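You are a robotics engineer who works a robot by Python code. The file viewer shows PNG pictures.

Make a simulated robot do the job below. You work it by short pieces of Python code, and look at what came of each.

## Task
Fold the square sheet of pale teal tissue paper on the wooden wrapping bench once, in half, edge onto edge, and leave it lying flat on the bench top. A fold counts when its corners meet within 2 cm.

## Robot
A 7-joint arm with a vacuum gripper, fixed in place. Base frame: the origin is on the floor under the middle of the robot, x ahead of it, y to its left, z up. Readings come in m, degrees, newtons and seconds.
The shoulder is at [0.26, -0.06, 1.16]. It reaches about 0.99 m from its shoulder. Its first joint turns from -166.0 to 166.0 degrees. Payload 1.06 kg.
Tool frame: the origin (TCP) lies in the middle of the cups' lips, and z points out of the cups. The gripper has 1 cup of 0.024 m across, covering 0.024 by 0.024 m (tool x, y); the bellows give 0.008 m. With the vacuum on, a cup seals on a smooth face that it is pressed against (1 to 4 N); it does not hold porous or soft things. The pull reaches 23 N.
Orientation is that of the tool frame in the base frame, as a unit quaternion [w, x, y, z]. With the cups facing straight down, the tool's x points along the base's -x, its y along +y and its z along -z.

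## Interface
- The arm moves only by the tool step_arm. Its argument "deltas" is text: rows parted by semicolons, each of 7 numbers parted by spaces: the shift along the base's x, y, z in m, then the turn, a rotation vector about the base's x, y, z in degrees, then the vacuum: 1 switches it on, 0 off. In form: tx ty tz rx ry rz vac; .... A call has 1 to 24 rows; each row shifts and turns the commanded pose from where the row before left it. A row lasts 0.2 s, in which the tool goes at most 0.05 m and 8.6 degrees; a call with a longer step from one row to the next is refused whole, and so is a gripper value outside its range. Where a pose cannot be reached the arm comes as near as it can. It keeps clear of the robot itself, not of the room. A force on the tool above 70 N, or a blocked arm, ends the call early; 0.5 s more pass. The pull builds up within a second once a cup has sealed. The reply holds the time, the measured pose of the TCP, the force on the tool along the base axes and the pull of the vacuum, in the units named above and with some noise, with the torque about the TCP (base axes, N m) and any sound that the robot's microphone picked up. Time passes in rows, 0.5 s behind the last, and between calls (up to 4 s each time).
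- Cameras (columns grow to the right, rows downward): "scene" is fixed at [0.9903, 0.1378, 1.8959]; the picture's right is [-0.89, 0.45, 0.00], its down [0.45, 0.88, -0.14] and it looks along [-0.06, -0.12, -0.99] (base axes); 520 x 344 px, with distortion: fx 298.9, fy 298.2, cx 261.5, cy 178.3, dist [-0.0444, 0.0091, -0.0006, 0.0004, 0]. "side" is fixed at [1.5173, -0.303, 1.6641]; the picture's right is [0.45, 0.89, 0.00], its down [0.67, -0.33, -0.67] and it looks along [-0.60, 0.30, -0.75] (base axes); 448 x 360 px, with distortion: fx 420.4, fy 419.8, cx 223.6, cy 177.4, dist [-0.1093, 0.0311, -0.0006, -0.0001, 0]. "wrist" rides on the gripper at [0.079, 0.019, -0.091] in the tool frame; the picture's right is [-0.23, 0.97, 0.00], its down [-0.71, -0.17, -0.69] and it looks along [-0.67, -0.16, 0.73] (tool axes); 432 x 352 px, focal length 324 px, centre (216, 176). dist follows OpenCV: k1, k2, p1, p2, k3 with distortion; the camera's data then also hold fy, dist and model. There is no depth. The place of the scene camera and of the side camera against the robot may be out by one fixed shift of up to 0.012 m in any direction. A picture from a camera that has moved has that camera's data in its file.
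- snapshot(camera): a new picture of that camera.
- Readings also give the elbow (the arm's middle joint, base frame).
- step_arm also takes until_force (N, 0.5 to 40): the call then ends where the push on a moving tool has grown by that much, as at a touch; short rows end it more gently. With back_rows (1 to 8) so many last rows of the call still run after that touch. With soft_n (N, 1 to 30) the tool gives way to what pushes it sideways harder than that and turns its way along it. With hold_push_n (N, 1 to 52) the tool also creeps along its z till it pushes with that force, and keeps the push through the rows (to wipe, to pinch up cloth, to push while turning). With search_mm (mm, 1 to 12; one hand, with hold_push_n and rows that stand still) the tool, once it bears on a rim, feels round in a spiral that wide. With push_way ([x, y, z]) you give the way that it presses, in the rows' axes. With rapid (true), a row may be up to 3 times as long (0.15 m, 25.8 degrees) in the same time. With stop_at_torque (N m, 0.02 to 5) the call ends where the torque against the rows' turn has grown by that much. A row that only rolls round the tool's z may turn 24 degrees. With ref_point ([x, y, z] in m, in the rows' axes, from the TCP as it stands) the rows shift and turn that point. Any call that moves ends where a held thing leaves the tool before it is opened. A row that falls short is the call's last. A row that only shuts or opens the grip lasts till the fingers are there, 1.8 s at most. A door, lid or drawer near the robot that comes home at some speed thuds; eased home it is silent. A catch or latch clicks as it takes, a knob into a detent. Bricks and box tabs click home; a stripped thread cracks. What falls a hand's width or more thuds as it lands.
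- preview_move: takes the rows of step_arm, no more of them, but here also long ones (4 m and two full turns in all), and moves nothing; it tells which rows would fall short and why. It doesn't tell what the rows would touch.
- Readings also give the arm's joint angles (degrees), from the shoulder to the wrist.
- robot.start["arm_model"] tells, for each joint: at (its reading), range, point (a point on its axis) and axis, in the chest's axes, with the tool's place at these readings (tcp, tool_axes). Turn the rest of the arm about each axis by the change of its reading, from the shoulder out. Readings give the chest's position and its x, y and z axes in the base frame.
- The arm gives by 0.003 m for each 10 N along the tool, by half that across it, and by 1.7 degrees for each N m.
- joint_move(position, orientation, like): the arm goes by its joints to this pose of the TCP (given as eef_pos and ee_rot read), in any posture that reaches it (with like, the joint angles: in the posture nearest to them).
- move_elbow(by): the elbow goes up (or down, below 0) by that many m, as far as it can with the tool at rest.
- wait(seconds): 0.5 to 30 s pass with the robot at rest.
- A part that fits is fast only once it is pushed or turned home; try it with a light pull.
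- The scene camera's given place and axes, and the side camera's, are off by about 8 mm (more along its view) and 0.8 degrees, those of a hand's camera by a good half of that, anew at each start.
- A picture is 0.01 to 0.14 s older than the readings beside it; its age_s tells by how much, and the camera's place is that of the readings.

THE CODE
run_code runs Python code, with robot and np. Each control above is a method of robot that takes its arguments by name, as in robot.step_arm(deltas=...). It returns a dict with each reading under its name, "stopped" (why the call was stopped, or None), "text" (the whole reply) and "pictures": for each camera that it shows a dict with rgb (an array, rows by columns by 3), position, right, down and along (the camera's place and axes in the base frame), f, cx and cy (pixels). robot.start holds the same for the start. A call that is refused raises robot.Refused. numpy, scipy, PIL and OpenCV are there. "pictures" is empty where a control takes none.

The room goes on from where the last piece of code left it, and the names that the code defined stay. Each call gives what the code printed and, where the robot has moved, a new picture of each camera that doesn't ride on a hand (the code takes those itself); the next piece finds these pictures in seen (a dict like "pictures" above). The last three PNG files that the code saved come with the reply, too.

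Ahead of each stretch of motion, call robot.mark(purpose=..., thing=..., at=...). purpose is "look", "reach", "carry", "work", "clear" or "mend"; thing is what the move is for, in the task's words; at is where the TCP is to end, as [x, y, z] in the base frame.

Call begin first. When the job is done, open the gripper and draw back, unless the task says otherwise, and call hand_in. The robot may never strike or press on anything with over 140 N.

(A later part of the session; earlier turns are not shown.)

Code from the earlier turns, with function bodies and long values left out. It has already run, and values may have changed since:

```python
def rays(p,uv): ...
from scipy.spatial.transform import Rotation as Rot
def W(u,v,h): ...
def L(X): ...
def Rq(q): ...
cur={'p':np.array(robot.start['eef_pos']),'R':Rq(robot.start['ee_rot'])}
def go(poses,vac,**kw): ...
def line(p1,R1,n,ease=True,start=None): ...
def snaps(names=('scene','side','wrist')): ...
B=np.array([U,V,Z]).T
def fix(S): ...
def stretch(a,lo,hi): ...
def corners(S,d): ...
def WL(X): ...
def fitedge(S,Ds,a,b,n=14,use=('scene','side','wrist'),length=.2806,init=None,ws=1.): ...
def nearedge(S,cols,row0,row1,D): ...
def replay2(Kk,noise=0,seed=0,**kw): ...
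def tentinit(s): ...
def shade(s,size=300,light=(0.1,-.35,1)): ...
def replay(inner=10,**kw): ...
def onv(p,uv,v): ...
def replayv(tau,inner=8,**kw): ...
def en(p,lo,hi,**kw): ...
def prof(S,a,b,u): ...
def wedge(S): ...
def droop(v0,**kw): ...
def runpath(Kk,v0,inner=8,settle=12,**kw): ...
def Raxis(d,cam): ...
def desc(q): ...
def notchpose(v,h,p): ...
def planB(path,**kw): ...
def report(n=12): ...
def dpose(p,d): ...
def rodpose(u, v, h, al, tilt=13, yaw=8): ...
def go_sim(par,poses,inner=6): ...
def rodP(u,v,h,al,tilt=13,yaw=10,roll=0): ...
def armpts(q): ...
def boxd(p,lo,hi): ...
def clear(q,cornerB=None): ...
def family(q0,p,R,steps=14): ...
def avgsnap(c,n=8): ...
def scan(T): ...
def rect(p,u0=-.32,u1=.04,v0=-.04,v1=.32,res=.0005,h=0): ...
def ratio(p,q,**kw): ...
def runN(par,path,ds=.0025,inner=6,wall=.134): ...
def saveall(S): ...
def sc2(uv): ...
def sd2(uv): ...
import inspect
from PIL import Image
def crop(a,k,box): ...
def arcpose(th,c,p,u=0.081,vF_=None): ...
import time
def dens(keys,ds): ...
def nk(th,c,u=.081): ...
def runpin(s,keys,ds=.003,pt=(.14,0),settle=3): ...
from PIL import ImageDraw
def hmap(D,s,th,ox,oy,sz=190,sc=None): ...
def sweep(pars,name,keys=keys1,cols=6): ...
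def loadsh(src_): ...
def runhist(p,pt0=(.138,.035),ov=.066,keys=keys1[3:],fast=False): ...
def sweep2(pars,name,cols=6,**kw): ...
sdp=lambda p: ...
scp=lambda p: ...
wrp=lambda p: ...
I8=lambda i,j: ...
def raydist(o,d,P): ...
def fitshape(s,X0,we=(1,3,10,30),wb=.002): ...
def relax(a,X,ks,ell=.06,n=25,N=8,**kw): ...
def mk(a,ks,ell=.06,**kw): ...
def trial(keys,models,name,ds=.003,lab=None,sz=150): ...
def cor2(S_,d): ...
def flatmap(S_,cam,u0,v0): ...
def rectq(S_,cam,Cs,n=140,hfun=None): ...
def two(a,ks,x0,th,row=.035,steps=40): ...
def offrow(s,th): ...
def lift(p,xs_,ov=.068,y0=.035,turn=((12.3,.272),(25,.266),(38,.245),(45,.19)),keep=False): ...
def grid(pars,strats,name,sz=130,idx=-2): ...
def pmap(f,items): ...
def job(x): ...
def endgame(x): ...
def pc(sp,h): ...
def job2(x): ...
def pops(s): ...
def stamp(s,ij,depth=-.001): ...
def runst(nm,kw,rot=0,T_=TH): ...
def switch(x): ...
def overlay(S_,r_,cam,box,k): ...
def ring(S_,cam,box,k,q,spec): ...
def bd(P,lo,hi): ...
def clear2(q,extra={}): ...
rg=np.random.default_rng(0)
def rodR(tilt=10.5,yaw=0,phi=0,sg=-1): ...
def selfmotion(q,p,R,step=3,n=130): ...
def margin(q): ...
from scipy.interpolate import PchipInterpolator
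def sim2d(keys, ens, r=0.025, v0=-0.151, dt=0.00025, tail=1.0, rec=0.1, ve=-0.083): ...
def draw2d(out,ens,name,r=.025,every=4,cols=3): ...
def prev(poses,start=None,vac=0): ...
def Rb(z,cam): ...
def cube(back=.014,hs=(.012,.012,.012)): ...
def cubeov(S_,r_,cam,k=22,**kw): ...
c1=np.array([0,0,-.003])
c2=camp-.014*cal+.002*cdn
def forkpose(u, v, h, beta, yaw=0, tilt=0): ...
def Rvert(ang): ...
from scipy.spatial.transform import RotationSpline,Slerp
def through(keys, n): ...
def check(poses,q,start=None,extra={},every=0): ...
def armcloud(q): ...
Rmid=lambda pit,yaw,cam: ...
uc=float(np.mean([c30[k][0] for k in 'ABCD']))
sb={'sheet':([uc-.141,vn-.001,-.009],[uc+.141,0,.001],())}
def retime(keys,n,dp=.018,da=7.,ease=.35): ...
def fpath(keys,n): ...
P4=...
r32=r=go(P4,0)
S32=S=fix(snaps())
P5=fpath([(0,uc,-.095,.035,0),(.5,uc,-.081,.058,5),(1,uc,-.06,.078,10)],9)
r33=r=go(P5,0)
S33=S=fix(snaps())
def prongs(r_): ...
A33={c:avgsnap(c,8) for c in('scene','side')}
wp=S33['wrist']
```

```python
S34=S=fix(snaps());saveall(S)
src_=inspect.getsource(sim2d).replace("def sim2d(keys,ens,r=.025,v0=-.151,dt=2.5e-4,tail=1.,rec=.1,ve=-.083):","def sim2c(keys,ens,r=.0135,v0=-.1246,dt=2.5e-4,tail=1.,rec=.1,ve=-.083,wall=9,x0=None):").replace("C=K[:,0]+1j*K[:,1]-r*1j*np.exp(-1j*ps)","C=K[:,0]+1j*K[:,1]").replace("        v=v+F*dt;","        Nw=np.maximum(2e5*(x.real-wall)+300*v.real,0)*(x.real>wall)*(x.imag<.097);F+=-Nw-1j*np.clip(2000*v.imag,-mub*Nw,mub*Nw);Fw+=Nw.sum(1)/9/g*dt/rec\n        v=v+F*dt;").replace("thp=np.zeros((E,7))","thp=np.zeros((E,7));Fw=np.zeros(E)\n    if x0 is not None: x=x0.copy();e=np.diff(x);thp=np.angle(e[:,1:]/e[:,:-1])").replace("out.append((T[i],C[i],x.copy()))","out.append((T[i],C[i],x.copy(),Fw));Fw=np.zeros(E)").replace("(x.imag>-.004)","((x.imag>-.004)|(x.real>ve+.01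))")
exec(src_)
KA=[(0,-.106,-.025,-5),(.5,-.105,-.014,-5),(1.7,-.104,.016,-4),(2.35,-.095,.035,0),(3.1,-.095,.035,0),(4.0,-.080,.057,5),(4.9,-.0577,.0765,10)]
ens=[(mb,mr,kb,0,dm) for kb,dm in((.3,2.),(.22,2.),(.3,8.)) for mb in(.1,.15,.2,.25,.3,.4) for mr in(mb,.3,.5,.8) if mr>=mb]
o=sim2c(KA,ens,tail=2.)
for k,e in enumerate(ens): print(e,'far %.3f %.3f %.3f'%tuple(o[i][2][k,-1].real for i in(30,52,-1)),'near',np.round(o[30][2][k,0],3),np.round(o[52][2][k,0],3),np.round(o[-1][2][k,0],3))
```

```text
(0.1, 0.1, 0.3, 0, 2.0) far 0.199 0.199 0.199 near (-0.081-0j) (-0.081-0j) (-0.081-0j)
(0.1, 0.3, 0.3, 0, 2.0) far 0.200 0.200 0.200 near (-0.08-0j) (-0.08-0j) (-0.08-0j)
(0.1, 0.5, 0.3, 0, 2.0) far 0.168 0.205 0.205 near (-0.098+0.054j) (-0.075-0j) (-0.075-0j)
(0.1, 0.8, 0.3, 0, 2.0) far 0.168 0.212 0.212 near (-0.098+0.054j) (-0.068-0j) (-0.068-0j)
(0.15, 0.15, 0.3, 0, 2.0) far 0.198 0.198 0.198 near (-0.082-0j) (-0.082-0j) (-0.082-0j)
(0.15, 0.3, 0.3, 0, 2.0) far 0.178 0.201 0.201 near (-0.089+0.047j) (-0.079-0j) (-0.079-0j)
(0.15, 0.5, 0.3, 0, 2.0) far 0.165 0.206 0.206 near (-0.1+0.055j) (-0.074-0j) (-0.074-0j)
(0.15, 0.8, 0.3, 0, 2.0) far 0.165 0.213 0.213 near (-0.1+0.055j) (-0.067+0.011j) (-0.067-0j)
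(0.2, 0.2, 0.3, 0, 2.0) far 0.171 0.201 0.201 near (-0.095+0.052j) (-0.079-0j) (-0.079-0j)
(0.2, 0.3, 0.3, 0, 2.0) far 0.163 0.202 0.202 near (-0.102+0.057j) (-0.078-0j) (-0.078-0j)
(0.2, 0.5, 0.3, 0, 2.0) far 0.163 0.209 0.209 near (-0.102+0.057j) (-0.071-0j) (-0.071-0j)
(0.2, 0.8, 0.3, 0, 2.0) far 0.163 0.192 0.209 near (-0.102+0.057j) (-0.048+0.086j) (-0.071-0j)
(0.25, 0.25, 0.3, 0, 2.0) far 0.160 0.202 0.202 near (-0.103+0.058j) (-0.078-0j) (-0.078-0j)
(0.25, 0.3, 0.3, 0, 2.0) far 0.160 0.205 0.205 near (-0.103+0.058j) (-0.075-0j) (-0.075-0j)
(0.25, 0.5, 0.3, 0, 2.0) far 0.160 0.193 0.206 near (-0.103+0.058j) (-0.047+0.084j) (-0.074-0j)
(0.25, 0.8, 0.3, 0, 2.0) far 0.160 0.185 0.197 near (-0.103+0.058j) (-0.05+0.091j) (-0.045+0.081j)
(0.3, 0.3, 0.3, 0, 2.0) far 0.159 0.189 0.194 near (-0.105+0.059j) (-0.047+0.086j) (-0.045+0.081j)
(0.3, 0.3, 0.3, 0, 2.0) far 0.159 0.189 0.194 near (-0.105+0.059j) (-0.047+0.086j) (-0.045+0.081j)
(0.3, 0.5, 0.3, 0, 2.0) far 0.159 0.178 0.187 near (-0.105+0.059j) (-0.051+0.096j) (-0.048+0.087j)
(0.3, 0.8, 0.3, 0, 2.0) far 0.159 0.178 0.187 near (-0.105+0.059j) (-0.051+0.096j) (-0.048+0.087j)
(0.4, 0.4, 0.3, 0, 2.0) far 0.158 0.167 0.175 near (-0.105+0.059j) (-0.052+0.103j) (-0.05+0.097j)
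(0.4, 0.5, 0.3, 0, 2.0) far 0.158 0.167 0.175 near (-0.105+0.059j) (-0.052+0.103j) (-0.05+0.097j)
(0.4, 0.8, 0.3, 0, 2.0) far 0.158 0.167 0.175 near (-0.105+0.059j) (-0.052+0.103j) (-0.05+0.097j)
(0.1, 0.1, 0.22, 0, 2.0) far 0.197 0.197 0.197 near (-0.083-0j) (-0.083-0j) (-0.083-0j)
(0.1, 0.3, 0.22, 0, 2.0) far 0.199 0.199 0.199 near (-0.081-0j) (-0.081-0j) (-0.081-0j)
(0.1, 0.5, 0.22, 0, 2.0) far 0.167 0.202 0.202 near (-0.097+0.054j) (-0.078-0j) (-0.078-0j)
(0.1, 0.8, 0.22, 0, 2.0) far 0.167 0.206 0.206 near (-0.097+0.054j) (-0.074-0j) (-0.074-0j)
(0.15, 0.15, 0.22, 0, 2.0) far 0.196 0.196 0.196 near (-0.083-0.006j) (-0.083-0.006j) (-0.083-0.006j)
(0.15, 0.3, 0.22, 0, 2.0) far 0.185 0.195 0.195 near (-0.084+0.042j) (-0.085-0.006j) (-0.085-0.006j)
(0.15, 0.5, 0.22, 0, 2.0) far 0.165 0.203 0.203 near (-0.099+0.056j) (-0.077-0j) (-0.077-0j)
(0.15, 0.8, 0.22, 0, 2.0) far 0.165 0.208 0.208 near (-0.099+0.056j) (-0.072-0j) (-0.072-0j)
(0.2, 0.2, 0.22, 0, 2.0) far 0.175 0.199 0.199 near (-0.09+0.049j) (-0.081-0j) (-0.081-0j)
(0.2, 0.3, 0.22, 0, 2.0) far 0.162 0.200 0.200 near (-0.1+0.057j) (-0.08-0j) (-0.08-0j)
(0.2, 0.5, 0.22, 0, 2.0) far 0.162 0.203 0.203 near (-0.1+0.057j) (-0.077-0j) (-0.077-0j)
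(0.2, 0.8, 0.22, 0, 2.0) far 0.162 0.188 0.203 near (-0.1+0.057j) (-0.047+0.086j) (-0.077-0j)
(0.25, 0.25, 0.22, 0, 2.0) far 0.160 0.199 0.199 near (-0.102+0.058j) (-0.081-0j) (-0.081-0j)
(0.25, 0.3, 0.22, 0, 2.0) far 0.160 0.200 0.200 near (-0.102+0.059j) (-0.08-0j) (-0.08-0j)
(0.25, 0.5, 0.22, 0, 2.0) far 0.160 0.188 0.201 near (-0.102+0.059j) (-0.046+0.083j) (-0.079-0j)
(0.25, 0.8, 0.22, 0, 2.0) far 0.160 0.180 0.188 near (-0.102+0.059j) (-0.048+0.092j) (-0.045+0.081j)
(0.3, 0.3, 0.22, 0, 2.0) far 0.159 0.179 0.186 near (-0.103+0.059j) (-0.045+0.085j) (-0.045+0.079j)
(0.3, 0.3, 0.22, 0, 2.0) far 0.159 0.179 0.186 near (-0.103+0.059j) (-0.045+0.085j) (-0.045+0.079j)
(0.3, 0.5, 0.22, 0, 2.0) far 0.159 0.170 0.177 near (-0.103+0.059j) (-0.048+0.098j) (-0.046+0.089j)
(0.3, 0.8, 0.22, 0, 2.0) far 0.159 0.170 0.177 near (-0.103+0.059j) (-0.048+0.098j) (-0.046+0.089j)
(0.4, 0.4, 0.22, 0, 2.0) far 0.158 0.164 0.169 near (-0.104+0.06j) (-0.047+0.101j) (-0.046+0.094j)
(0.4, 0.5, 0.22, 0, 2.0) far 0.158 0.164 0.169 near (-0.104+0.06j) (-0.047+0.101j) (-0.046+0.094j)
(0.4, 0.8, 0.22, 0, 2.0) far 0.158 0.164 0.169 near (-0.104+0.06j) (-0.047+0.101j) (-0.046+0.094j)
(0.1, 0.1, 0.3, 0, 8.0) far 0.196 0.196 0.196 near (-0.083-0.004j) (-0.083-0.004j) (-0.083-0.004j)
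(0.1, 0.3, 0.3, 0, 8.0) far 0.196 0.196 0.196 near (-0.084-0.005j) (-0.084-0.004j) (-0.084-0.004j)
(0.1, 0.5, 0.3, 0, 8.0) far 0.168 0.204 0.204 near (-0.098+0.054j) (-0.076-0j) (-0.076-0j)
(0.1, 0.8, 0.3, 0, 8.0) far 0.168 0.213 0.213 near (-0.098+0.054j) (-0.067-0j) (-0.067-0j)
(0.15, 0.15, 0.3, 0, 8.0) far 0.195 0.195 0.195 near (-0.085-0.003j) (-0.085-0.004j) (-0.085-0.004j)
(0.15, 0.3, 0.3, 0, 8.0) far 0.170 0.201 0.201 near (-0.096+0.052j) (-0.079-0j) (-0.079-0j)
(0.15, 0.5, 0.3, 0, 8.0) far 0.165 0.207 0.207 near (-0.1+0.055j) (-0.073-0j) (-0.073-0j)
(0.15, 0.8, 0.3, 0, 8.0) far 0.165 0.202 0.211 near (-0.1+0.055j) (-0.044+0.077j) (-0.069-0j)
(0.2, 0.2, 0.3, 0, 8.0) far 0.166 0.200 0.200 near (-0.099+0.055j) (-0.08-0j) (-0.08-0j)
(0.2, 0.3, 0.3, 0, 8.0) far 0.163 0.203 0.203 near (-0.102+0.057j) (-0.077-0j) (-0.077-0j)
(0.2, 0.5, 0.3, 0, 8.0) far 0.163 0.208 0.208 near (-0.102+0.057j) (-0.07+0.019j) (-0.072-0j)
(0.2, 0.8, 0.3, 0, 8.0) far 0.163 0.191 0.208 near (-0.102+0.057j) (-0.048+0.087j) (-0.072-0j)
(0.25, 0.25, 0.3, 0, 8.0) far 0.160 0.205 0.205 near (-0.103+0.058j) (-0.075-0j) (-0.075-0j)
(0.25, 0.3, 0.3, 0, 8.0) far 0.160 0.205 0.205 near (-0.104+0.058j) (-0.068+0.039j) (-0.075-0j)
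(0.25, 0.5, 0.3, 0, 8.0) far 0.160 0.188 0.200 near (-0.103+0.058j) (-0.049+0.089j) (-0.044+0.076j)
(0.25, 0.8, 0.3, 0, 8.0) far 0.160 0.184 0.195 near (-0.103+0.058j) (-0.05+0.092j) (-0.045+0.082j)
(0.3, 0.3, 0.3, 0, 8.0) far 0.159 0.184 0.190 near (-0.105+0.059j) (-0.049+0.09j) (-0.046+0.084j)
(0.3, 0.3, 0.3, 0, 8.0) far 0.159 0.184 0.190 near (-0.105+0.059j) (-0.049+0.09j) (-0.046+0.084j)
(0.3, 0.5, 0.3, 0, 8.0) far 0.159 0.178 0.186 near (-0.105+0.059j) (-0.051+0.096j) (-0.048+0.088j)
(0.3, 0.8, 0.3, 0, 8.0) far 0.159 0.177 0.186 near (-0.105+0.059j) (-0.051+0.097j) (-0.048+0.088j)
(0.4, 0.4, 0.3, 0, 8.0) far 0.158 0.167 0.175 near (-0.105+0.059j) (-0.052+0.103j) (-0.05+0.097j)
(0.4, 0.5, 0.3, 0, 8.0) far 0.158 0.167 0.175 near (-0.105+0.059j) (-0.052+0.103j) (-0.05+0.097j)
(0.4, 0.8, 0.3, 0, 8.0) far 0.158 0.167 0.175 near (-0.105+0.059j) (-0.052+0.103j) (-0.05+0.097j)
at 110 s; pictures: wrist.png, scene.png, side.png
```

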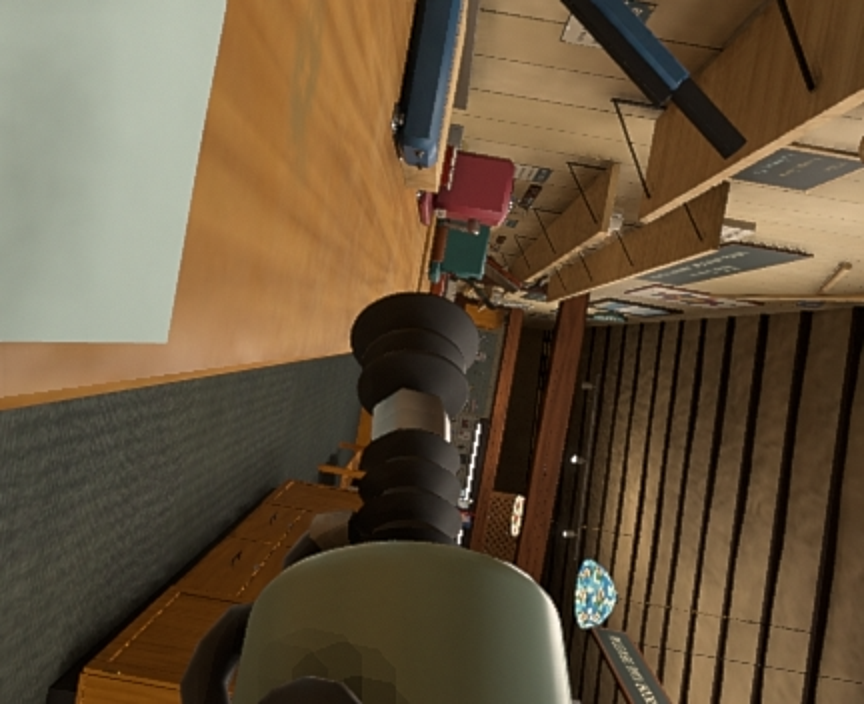

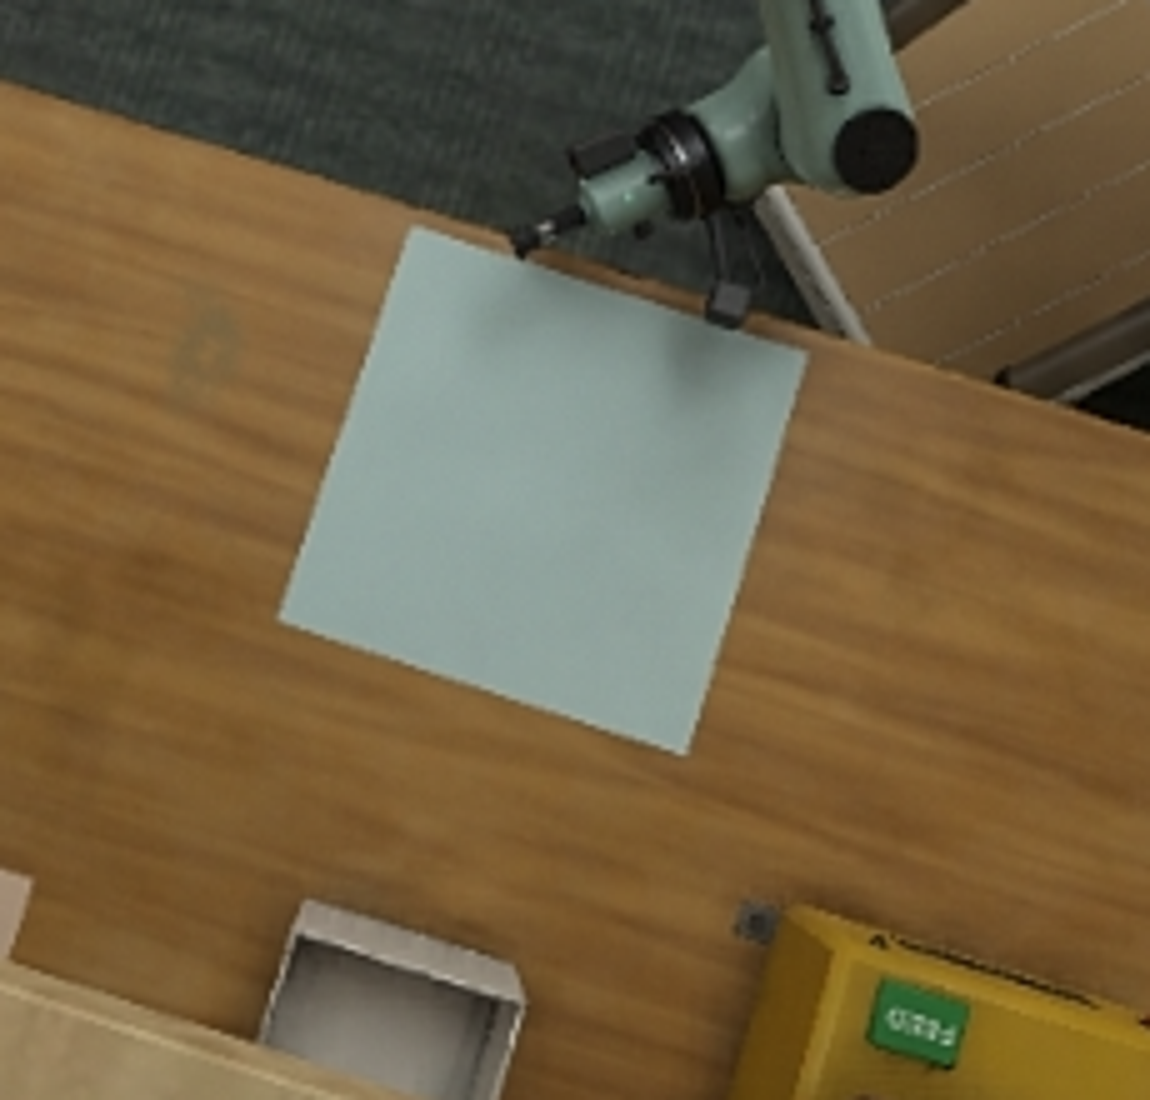

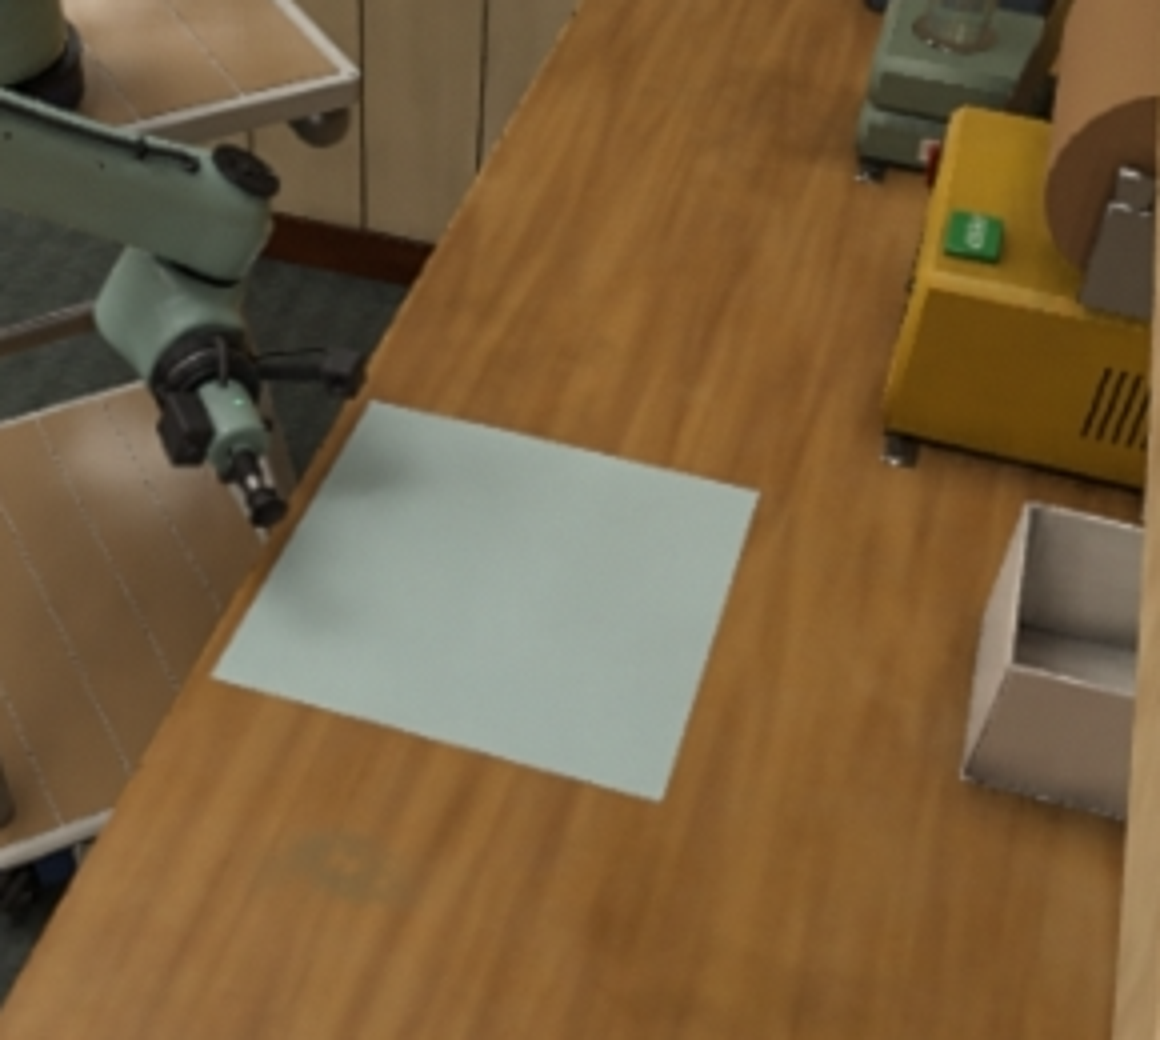

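```python
c34=corners(S34,{'A':((411,226),(211,676)),'B':((809,352),(372,400)),'C':((687,756),(761,492)),'D':((277,620),(662,800))})
def overlap(c,x):
    e=np.diff(x);s=np.clip(((c-x[:-1])/e).real,0,1);d=abs(x[:-1]+s*e-c);k=d.argmin();return (k+s[k])*.035 if d[k]<.016 else -1
def draw2c(out,ens,name,r=.0135,every=5,cols=3,wall=.373):
    w,h=560,330;im=Image.new('RGB',(w*cols,h*((len(ens)+cols-1)//cols)),'white');D=ImageDraw.Draw(im)
    for k,e in enumerate(ens):
        ox,oy=(k%cols)*w,(k//cols)*h;f=lambda z:(ox+(z.real-wall+.31)*1500,oy+300-z.imag*1500);D.line([f(wall-.3+0j),f(wall+0j),f(wall+.097j)],fill='brown');x=out[-1][2][k]
        D.text((ox+5,oy+5),'%s far %.3f near %.3f hmax %.3f Fmax %.2f'%(list(e),x[-1].real,x[0].real,x.imag.max(),max(o[3][k] for o in out[3:])),fill='black')
        D.text((ox+5,oy+18),'ov '+' '.join('%d'%(1e3*max(0,overlap(o[1],o[2][k]))) for o in out[::every]),fill='black');D.text((ox+5,oy+31),'F  '+' '.join('%.1f'%o[3][k] for o in out[::every]),fill='black')
        for t,c,X,F_ in out[::every]:
            D.line([f(z) for z in X[k]],fill=(0,140,0));D.ellipse([f(c-r+1j*r),f(c+r-1j*r)],outline=(200,200,200))
        D.line([f(z) for z in x],fill='red',width=2)
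    im.save(name)
ens=[(.3,mr,kb,ln,4.) for ln in(0,1) for mr,kb in((.3,.22),(.3,.3),(.3,.45))]+[(.3,.6,.3,0,4.),(.3,.15,.3,0,4.),(.3,1,.3,1,4.)]
def turn(pts,ens=ens,wall=.373):
    K=[(0,wall-.255,-.02,0),(.7,wall-.25,.037,0)]+[(1.3+.8*i,wall-a,h,0) for i,(a,h) in enumerate(pts)]
    return sim2c(K,ens,v0=wall-.2801,wall=wall,tail=.6)
PA=[(.235,.045),(.2,.065),(.16,.08),(.12,.083),(.085,.07),(.065,.045),(.055,.016),(.055,.016),(.055,.07),(.1,.15)]
PB=[(.235,.04),(.2,.05),(.16,.058),(.12,.06),(.09,.055),(.07,.04),(.06,.016),(.06,.016),(.06,.07),(.1,.15)]
oo=pmap(turn,[PA,PB]);draw2c(oo[0],ens,'a.png');draw2c(oo[1],ens,'b.png')
```

```text
A [-0.059  -0.0701 -0.0005] [0.0001 0.0001]
B [ 0.2221 -0.0676 -0.0024] [0.0009 0.0009]
C [ 0.2188  0.2137 -0.0028] [0.0008 0.0008]
D [-0.0624  0.2096  0.0002] [0.0002 0.0002]
at 110 s; pictures: a.png, b.png
```

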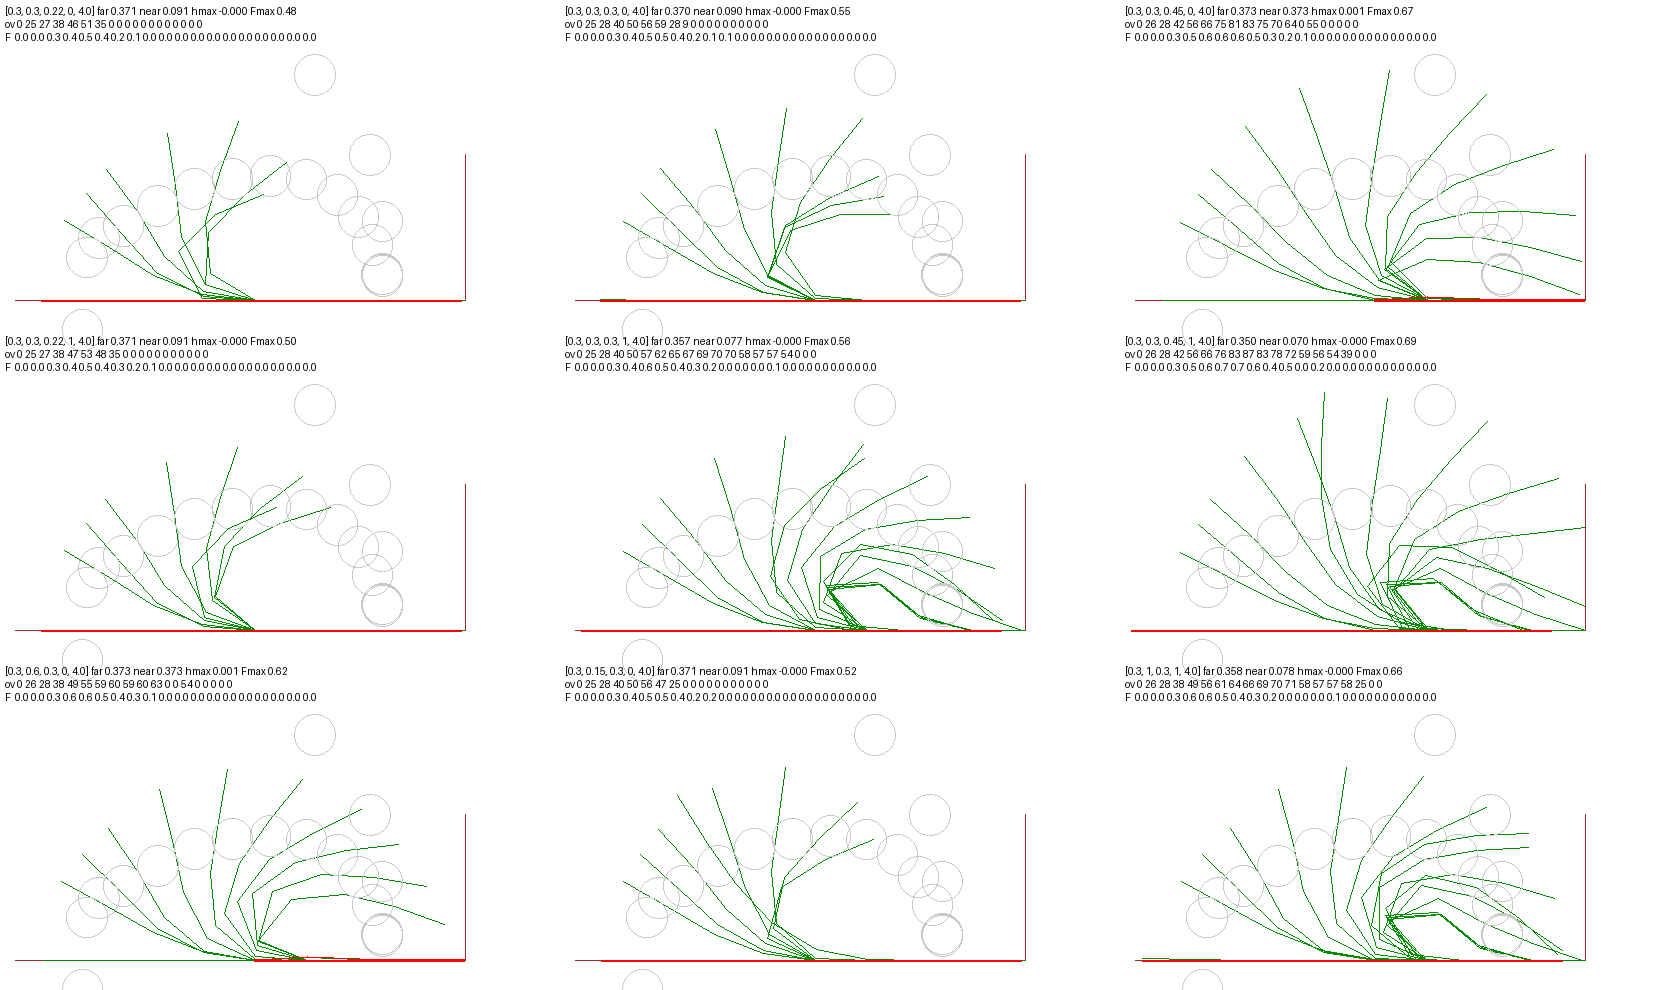

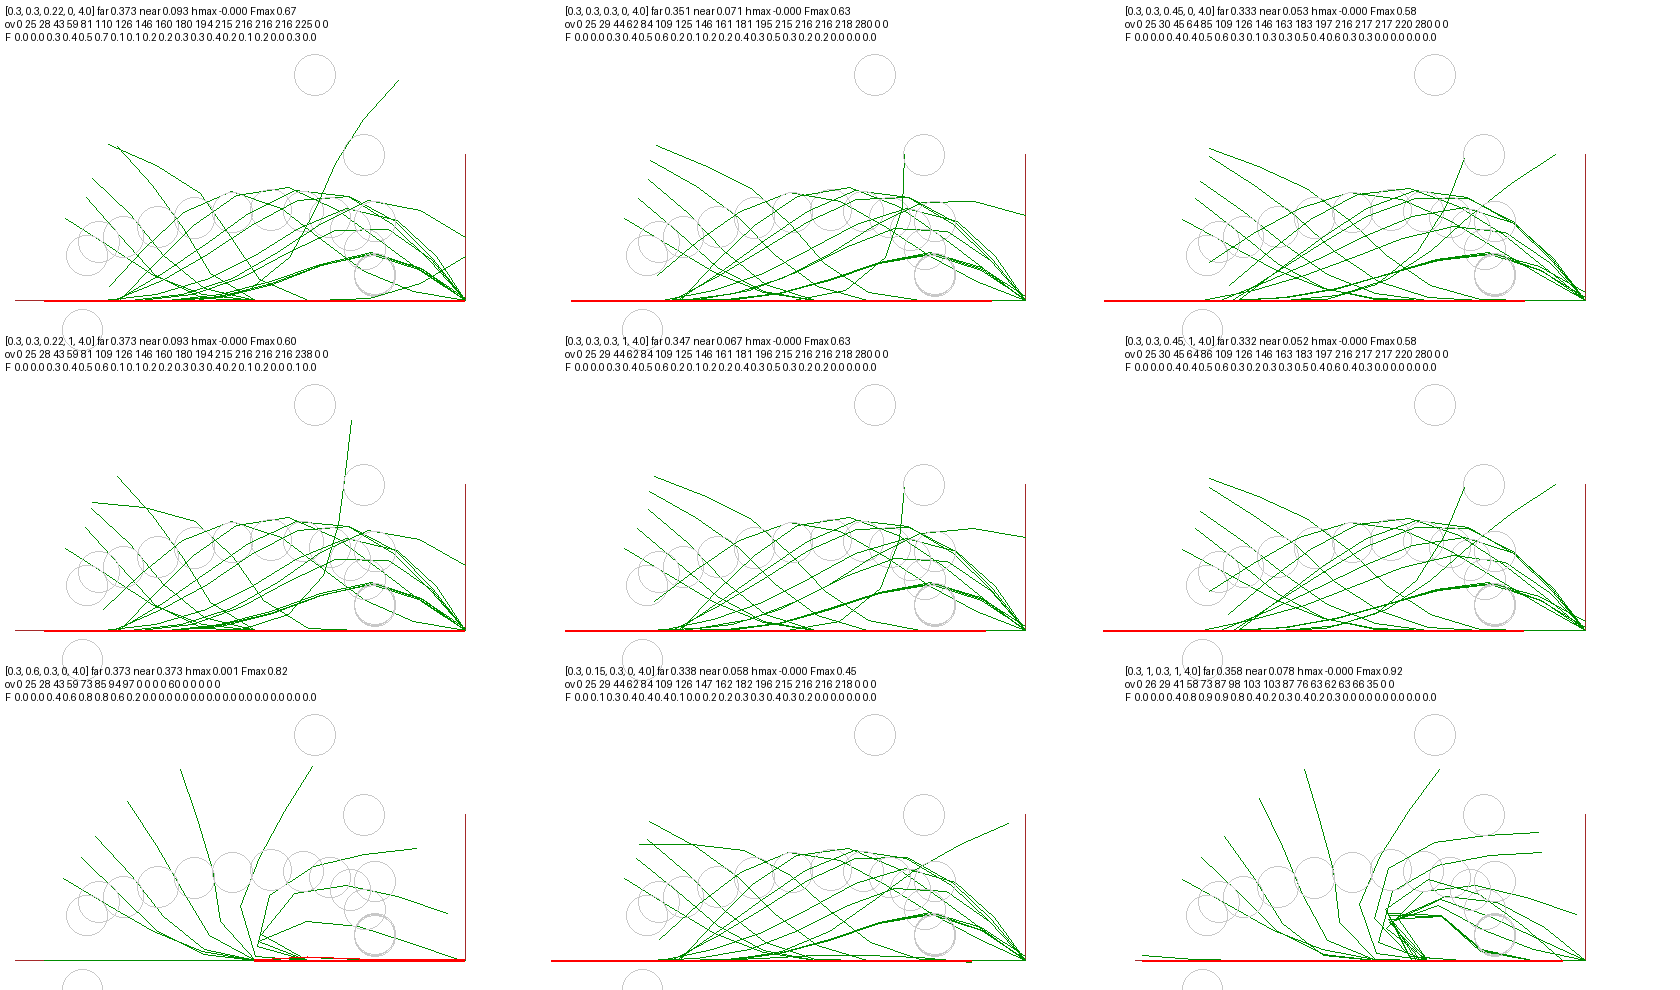

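```python
def simv(paths,ens,tk,r=.0135,dt=4e-4,rec=.1):
    # wall at 0; paths: [P,K,2] (distance from wall, height); every path is run with every member of ens
    P=len(paths);Cs=PchipInterpolator(tk,np.array(paths),axis=1)(np.arange(0,tk[-1]+1e-9,.02));Cs=np.repeat(-Cs[...,0]+1j*Cs[...,1],len(ens),0).T[:,:,None]
    en=np.tile(np.array(ens,float),(P,1));mub,mur,kb,lin,k4=[en[:,[k]] for k in range(5)];E=len(en);kb=kb*np.where(np.arange(7)==3,k4,1);x=np.tile(-.2801+np.arange(9)*.035+0j,(E,1));v=0*x;g=9.81;thp=np.zeros((E,7));out=[];Fw=np.zeros(E);sub=int(round(.02/dt));Ms=np.zeros((E,8))
    for i in range((len(Cs)-1)*sub):
        a,b=divmod(i,sub);Cv=(Cs[a+1]-Cs[a])/.02;C=Cs[a]+Cv*b*dt
        e=np.diff(x);l=abs(e);t=e/l;tc=t.conj();de=np.diff(v);dl=de*tc;F=-1j*g-4*v;fs=(4e5*(l-.035)+200*dl.real)*t
        th=np.angle(t[:,1:]*tc[:,:-1]);th=thp+(th-thp+np.pi)%(2*np.pi)-np.pi;thp=th;M=kb*g*(lin*th+(1-lin)*np.sin(th))+.02*np.diff(dl.imag/l)+50*np.maximum(th-3.08,0);Ms[:]=0;Ms[:,:-1]+=M;Ms[:,1:]-=M;fs-=Ms/l*1j*t
        s=np.clip(((C-x[:,:-1])*tc).real/l,0,1);Pp=x[:,:-1]+s*e-C;d=abs(Pp);n=Pp/d;vr=(v[:,:-1]+s*de-Cv)*n.conj();N=np.maximum(6e4*(r-d)-100*vr.real,0)*(d<r);fc=(N-1j*np.clip(1500*vr.imag,-mur*N,mur*N))*n
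        F[:,:-1]+=fs+(1-s)*fc;F[:,1:]+=s*fc-fs
        Nb=np.maximum(-1e5*x.imag-300*v.imag,0)*(x.imag<0);Nw=np.maximum(1e5*x.real+300*v.real,0)*(x.real>0)*(x.imag<.097);F+=1j*Nb-np.clip(2000*v.real,-mub*Nb,mub*Nb)-Nw-1j*np.clip(2000*v.imag,-mub*Nw,mub*Nw);Fw+=Nw.sum(1)/9/g*dt/rec
        v=v+F*dt;x=x+v*dt
        if (i+1)%int(round(rec/dt))==0: k=d.argmin(1);out.append((x.copy(),(k+s[np.arange(E),k])*.035,Fw,C[:,0]));Fw=np.zeros(E)
    return [np.array(a).reshape((len(out),P,len(ens))+a[0].shape[1:]) for a in zip(*out)]
ENS=[(.3,mr,kb,ln,k4) for mr in(.22,.45) for kb,ln,k4 in((.22,0,1),(.3,0,1),(.45,0,1),(.4,0,.6),(.25,1,1),(.4,1,1))]
tk=np.array([0,.4,1.2,1.9,2.5,3.1,3.7,4.3,4.9])
def score(paths):
    X,ov,Fw,C=simv(paths,ENS,tk);err=abs(X[-1,:,:,0]-X[-1,:,:,-1]);ok=(err<.02)&(X[-1,:,:,0].real>-.04);mo=ov[10:].min(0)
    return [(float((ok[p]*(1+np.minimum(mo[p],.05)*6)).mean()-1.5*max(0,np.percentile(Fw[5:,p].max(0),75)-.6)),float(ok[p].mean()),float(Fw[5:,p].max())) for p in range(len(paths))]
head=[(.255,-.014),(.25,.037)];mu=np.array([(.2,.068),(.155,.08),(.125,.072),(.1,.058),(.08,.04),(.07,.016)]);sg_=np.array([(.004,.008),(.008,.008),(.01,.01),(.012,.01),(.014,.01),(.016,0)])
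t0=time.time()
for it in range(5):
    cand=[mu]+[mu+sg_*rg.standard_normal(mu.shape) for i in range(39)];pths=[np.vstack([head,c,c[-1:]]) for c in cand];sc=sum(pmap(score,[pths[:20],pths[20:]]),[])
    o_=np.argsort([-s[0] for s in sc])[:8];print(it,np.round(sc[0],2),np.round([sc[i] for i in o_[:4]],2).tolist(),round(time.time()-t0));el=np.array([cand[i] for i in o_]);mu=el.mean(0);sg_=.5*sg_+.5*el.std(0)
print(mu.round(3),sg_.round(3))
```

```text
0 [0.59 0.5  0.72] [[0.8, 0.75, 2.93], [0.75, 0.67, 0.72], [0.71, 0.58, 0.67], [0.64, 0.5, 0.65]] 14
1 [0.7  0.58 0.75] [[1.05, 0.83, 0.67], [0.95, 0.83, 0.77], [0.91, 0.75, 0.66], [0.91, 0.83, 0.81]] 28
2 [1.   0.83 0.8 ] [[1.02, 0.83, 0.67], [1.0, 0.83, 0.8], [1.0, 0.83, 1.12], [0.91, 0.83, 0.9]] 41
3 [0.97 0.83 0.87] [[1.03, 0.83, 0.67], [1.0, 0.83, 0.76], [0.98, 0.83, 0.72], [0.97, 0.83, 0.87]] 54
4 [0.98 0.83 0.83] [[1.03, 0.83, 0.83], [1.03, 0.83, 0.78], [1.02, 0.83, 0.67], [1.01, 0.83, 0.89]] 68
[[0.202 0.05 ]
 [0.165 0.085]
 [0.13  0.068]
 [0.104 0.065]
 [0.089 0.044]
 [0.084 0.016]] [[0.003 0.002]
 [0.004 0.003]
 [0.004 0.004]
 [0.007 0.006]
 [0.011 0.005]
 [0.013 0.   ]]
at 110 s; pictures: none, as the robot has not moved
```

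```python
ctr=np.mean([c34[k] for k in 'ABCD'],0);cu,cv_=ctr[:2];print(ctr)
qn=np.array(r33['joint angles'])
for ang in(30,47,65):
    Ra=Rvert(ang);sl=Slerp([0,1],Rot.concatenate([cur['R'],Ra]))
    P1=retime([(0,cur['p'],cur['R']),(.5,W(.05,.01,.06),sl(.55)),(.85,W(cu-.003,cv_-.005,.022),sl(.94)),(1,W(cu,cv_,.005),Ra)],14);P1+=line(W(cu,cv_,-.003),Ra,3,True,P1[-1])
    q1=check(P1,qn);Rb_=Rvert(ang-.7);P2=line(W(.081,.0145,-.003),Rb_,7,True,P1[-1]);q2=check(P2,q1,P1[-1])
    F0=forkpose(uc,-.168,.018,14);F1=forkpose(uc,-.145,-.027,-3);sl=Slerp([0,1],Rot.concatenate([Rb_,F0[1]]))
    P3=retime([(0,*P2[-1]),(.1,W(.078,.01,.022),sl(.04)),(.38,W(.055,-.05,.045),sl(.4)),(.6,W(.035,-.125,.045),sl(.78)),(.8,*F0),(.93,*forkpose(uc,-.16,-.02,1)),(1,*F1)],18)
    q3=check(P3,q2,P2[-1],sb);print()
```

```text
[ 0.0798919   0.07140288 -0.00134166]
step 0.016 7.6 margin 17 dq 13 err 0.0000 {'bench': (-0.003, 'tool', 16), 'cart': (0.148, 'upper', 16), 'box': (0.238, 'cam', 13), 'disp': (0.192, 'cam', 13), 'shelf': (0.233, 'fend', 13)} 
   q [ 21  79  63  74 110 -68 -73] elbow [ 0.04 -0.27  0.32] wrist [0.08  0.071 0.195] fore-end [0.012 0.073 0.195]
step 0.010 0.1 margin 39 dq 2 err 0.0000 {'bench': (-0.003, 'tool', 0), 'cart': (0.149, 'upper', 0), 'box': (0.244, 'cam', 0), 'disp': (0.196, 'cam', 0), 'shelf': (0.24, 'fend', 0)} 
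   q [ 28  76  63  85 108 -65 -70] elbow [ 0.03 -0.32  0.34] wrist [0.081 0.014 0.195] fore-end [0.013 0.02  0.195]
step 0.020 7.0 margin 7 dq 14 err 0.0000 {'bench': (0.006, 'tool', 0), 'cart': (0.106, 'upper', 17), 'box': (0.298, 'cam', 0), 'disp': (0.239, 'cam', 0), 'shelf': (0.283, 'fend', 0), 'sheet': (0.005, 'tool', 0)} 
   q [ 56  94  49 133 -35 -90  15] elbow [-0.01 -0.52  0.21] wrist [ 0.159 -0.275 -0.034] fore-end [ 0.181 -0.254  0.027]

step 0.016 7.6 margin 17 dq 11 err 0.0000 {'bench': (-0.003, 'tool', 16), 'cart': (0.141, 'upper', 16), 'box': (0.215, 'cam', 16), 'disp': (0.19, 'cam', 13), 'shelf': (0.231, 'fend', 12)} 
   q [ 23  83  69  74 104 -72 -54] elbow [ 0.04 -0.28  0.3 ] wrist [0.08  0.071 0.195] fore-end [0.012 0.074 0.195]
step 0.010 0.1 margin 36 dq 2 err 0.0000 {'bench': (-0.003, 'tool', 0), 'cart': (0.142, 'upper', 0), 'box': (0.221, 'cam', 0), 'disp': (0.194, 'cam', 0), 'shelf': (0.238, 'fend', 0)} 
   q [ 30  81  69  85 102 -70 -51] elbow [ 0.02 -0.33  0.31] wrist [0.081 0.014 0.195] fore-end [0.013 0.021 0.195]
step 0.020 7.0 margin 7 dq 12 err 0.0000 {'bench': (0.006, 'tool', 0), 'cart': (0.107, 'upper', 17), 'box': (0.275, 'cam', 0), 'disp': (0.232, 'cam', 0), 'shelf': (0.281, 'fend', 0), 'sheet': (0.005, 'tool', 0)} 
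   q [ 55  93  48 133 -35 -91  15] elbow [-0.01 -0.51  0.21] wrist [ 0.159 -0.275 -0.034] fore-end [ 0.181 -0.254  0.027]

step 0.016 7.8 margin 17 dq 11 err 0.0000 {'bench': (-0.003, 'tool', 16), 'cart': (0.134, 'upper', 15), 'box': (0.2, 'cam', 13), 'disp': (0.195, 'cam', 12), 'shelf': (0.229, 'fend', 12)} 
   q [ 24  87  75  73  98 -77 -35] elbow [ 0.03 -0.28  0.27] wrist [0.08  0.071 0.195] fore-end [0.012 0.075 0.195]
step 0.010 0.1 margin 31 dq 2 err 0.0000 {'bench': (-0.003, 'tool', 0), 'cart': (0.134, 'upper', 0), 'box': (0.206, 'cam', 0), 'disp': (0.198, 'cam', 0), 'shelf': (0.237, 'fend', 0)} 
   q [ 32  85  75  85  96 -75 -33] elbow [ 0.01 -0.34  0.28] wrist [0.081 0.014 0.195] fore-end [0.013 0.022 0.195]
step 0.019 7.3 margin 7 dq 12 err 0.0000 {'bench': (0.006, 'tool', 0), 'cart': (0.109, 'upper', 17), 'box': (0.259, 'cam', 0), 'disp': (0.233, 'cam', 0), 'shelf': (0.275, 'cam', 1), 'sheet': (0.005, 'tool', 0)} 
   q [ 55  93  48 133 -35 -91  16] elbow [-0.01 -0.51  0.21] wrist [ 0.159 -0.275 -0.034] fore-end [ 0.181 -0.254  0.027]
at 110 s; pictures: none, as the robot has not moved
```

```python
ang=47;Ra=Rvert(ang);sl=Slerp([0,1],Rot.concatenate([cur['R'],Ra]))
P1=retime([(0,cur['p'],cur['R']),(.5,W(.05,.01,.06),sl(.55)),(.85,W(cu-.003,cv_-.005,.022),sl(.94)),(1,W(cu,cv_,.006),Ra)],14);P1+=line(W(cu,cv_,-.003),Ra,3,True,P1[-1])
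robot.mark(purpose='mend',thing='sheet of tissue paper',at=[float(x) for x in W(.081,.0135,-.003)])
r35=r=go(P1,0)
if not r['stopped'] and 0.6<r['contact_force'][2]<7:
    Rb_=Rvert(ang-.7);P2=line(W(.081,.0135,-.003),Rb_,7);r36=r=go(P2,0)
S36=S=fix(snaps());saveall(S)
```

```text
t 114.1 L [ 0.08    0.0719 -0.0028] z [ 0.006 -0.005 -1.   ] F [0.5, 0.0, 2.6] pull 0.1 stop None q [22.6, 82.2, 68.4, 73.5, 104.4, -72.0, -54.2]
t 115.7 L [ 0.0811  0.0147 -0.004 ] z [ 0.004 -0.002 -1.   ] F [0.7, 0.0, 2.7] pull 0.0 stop None q [30.2, 80.6, 68.8, 84.8, 102.1, -70.2, -51.1]
at 116 s; pictures: scene, side, wrist.png, scene.png, side.png
```

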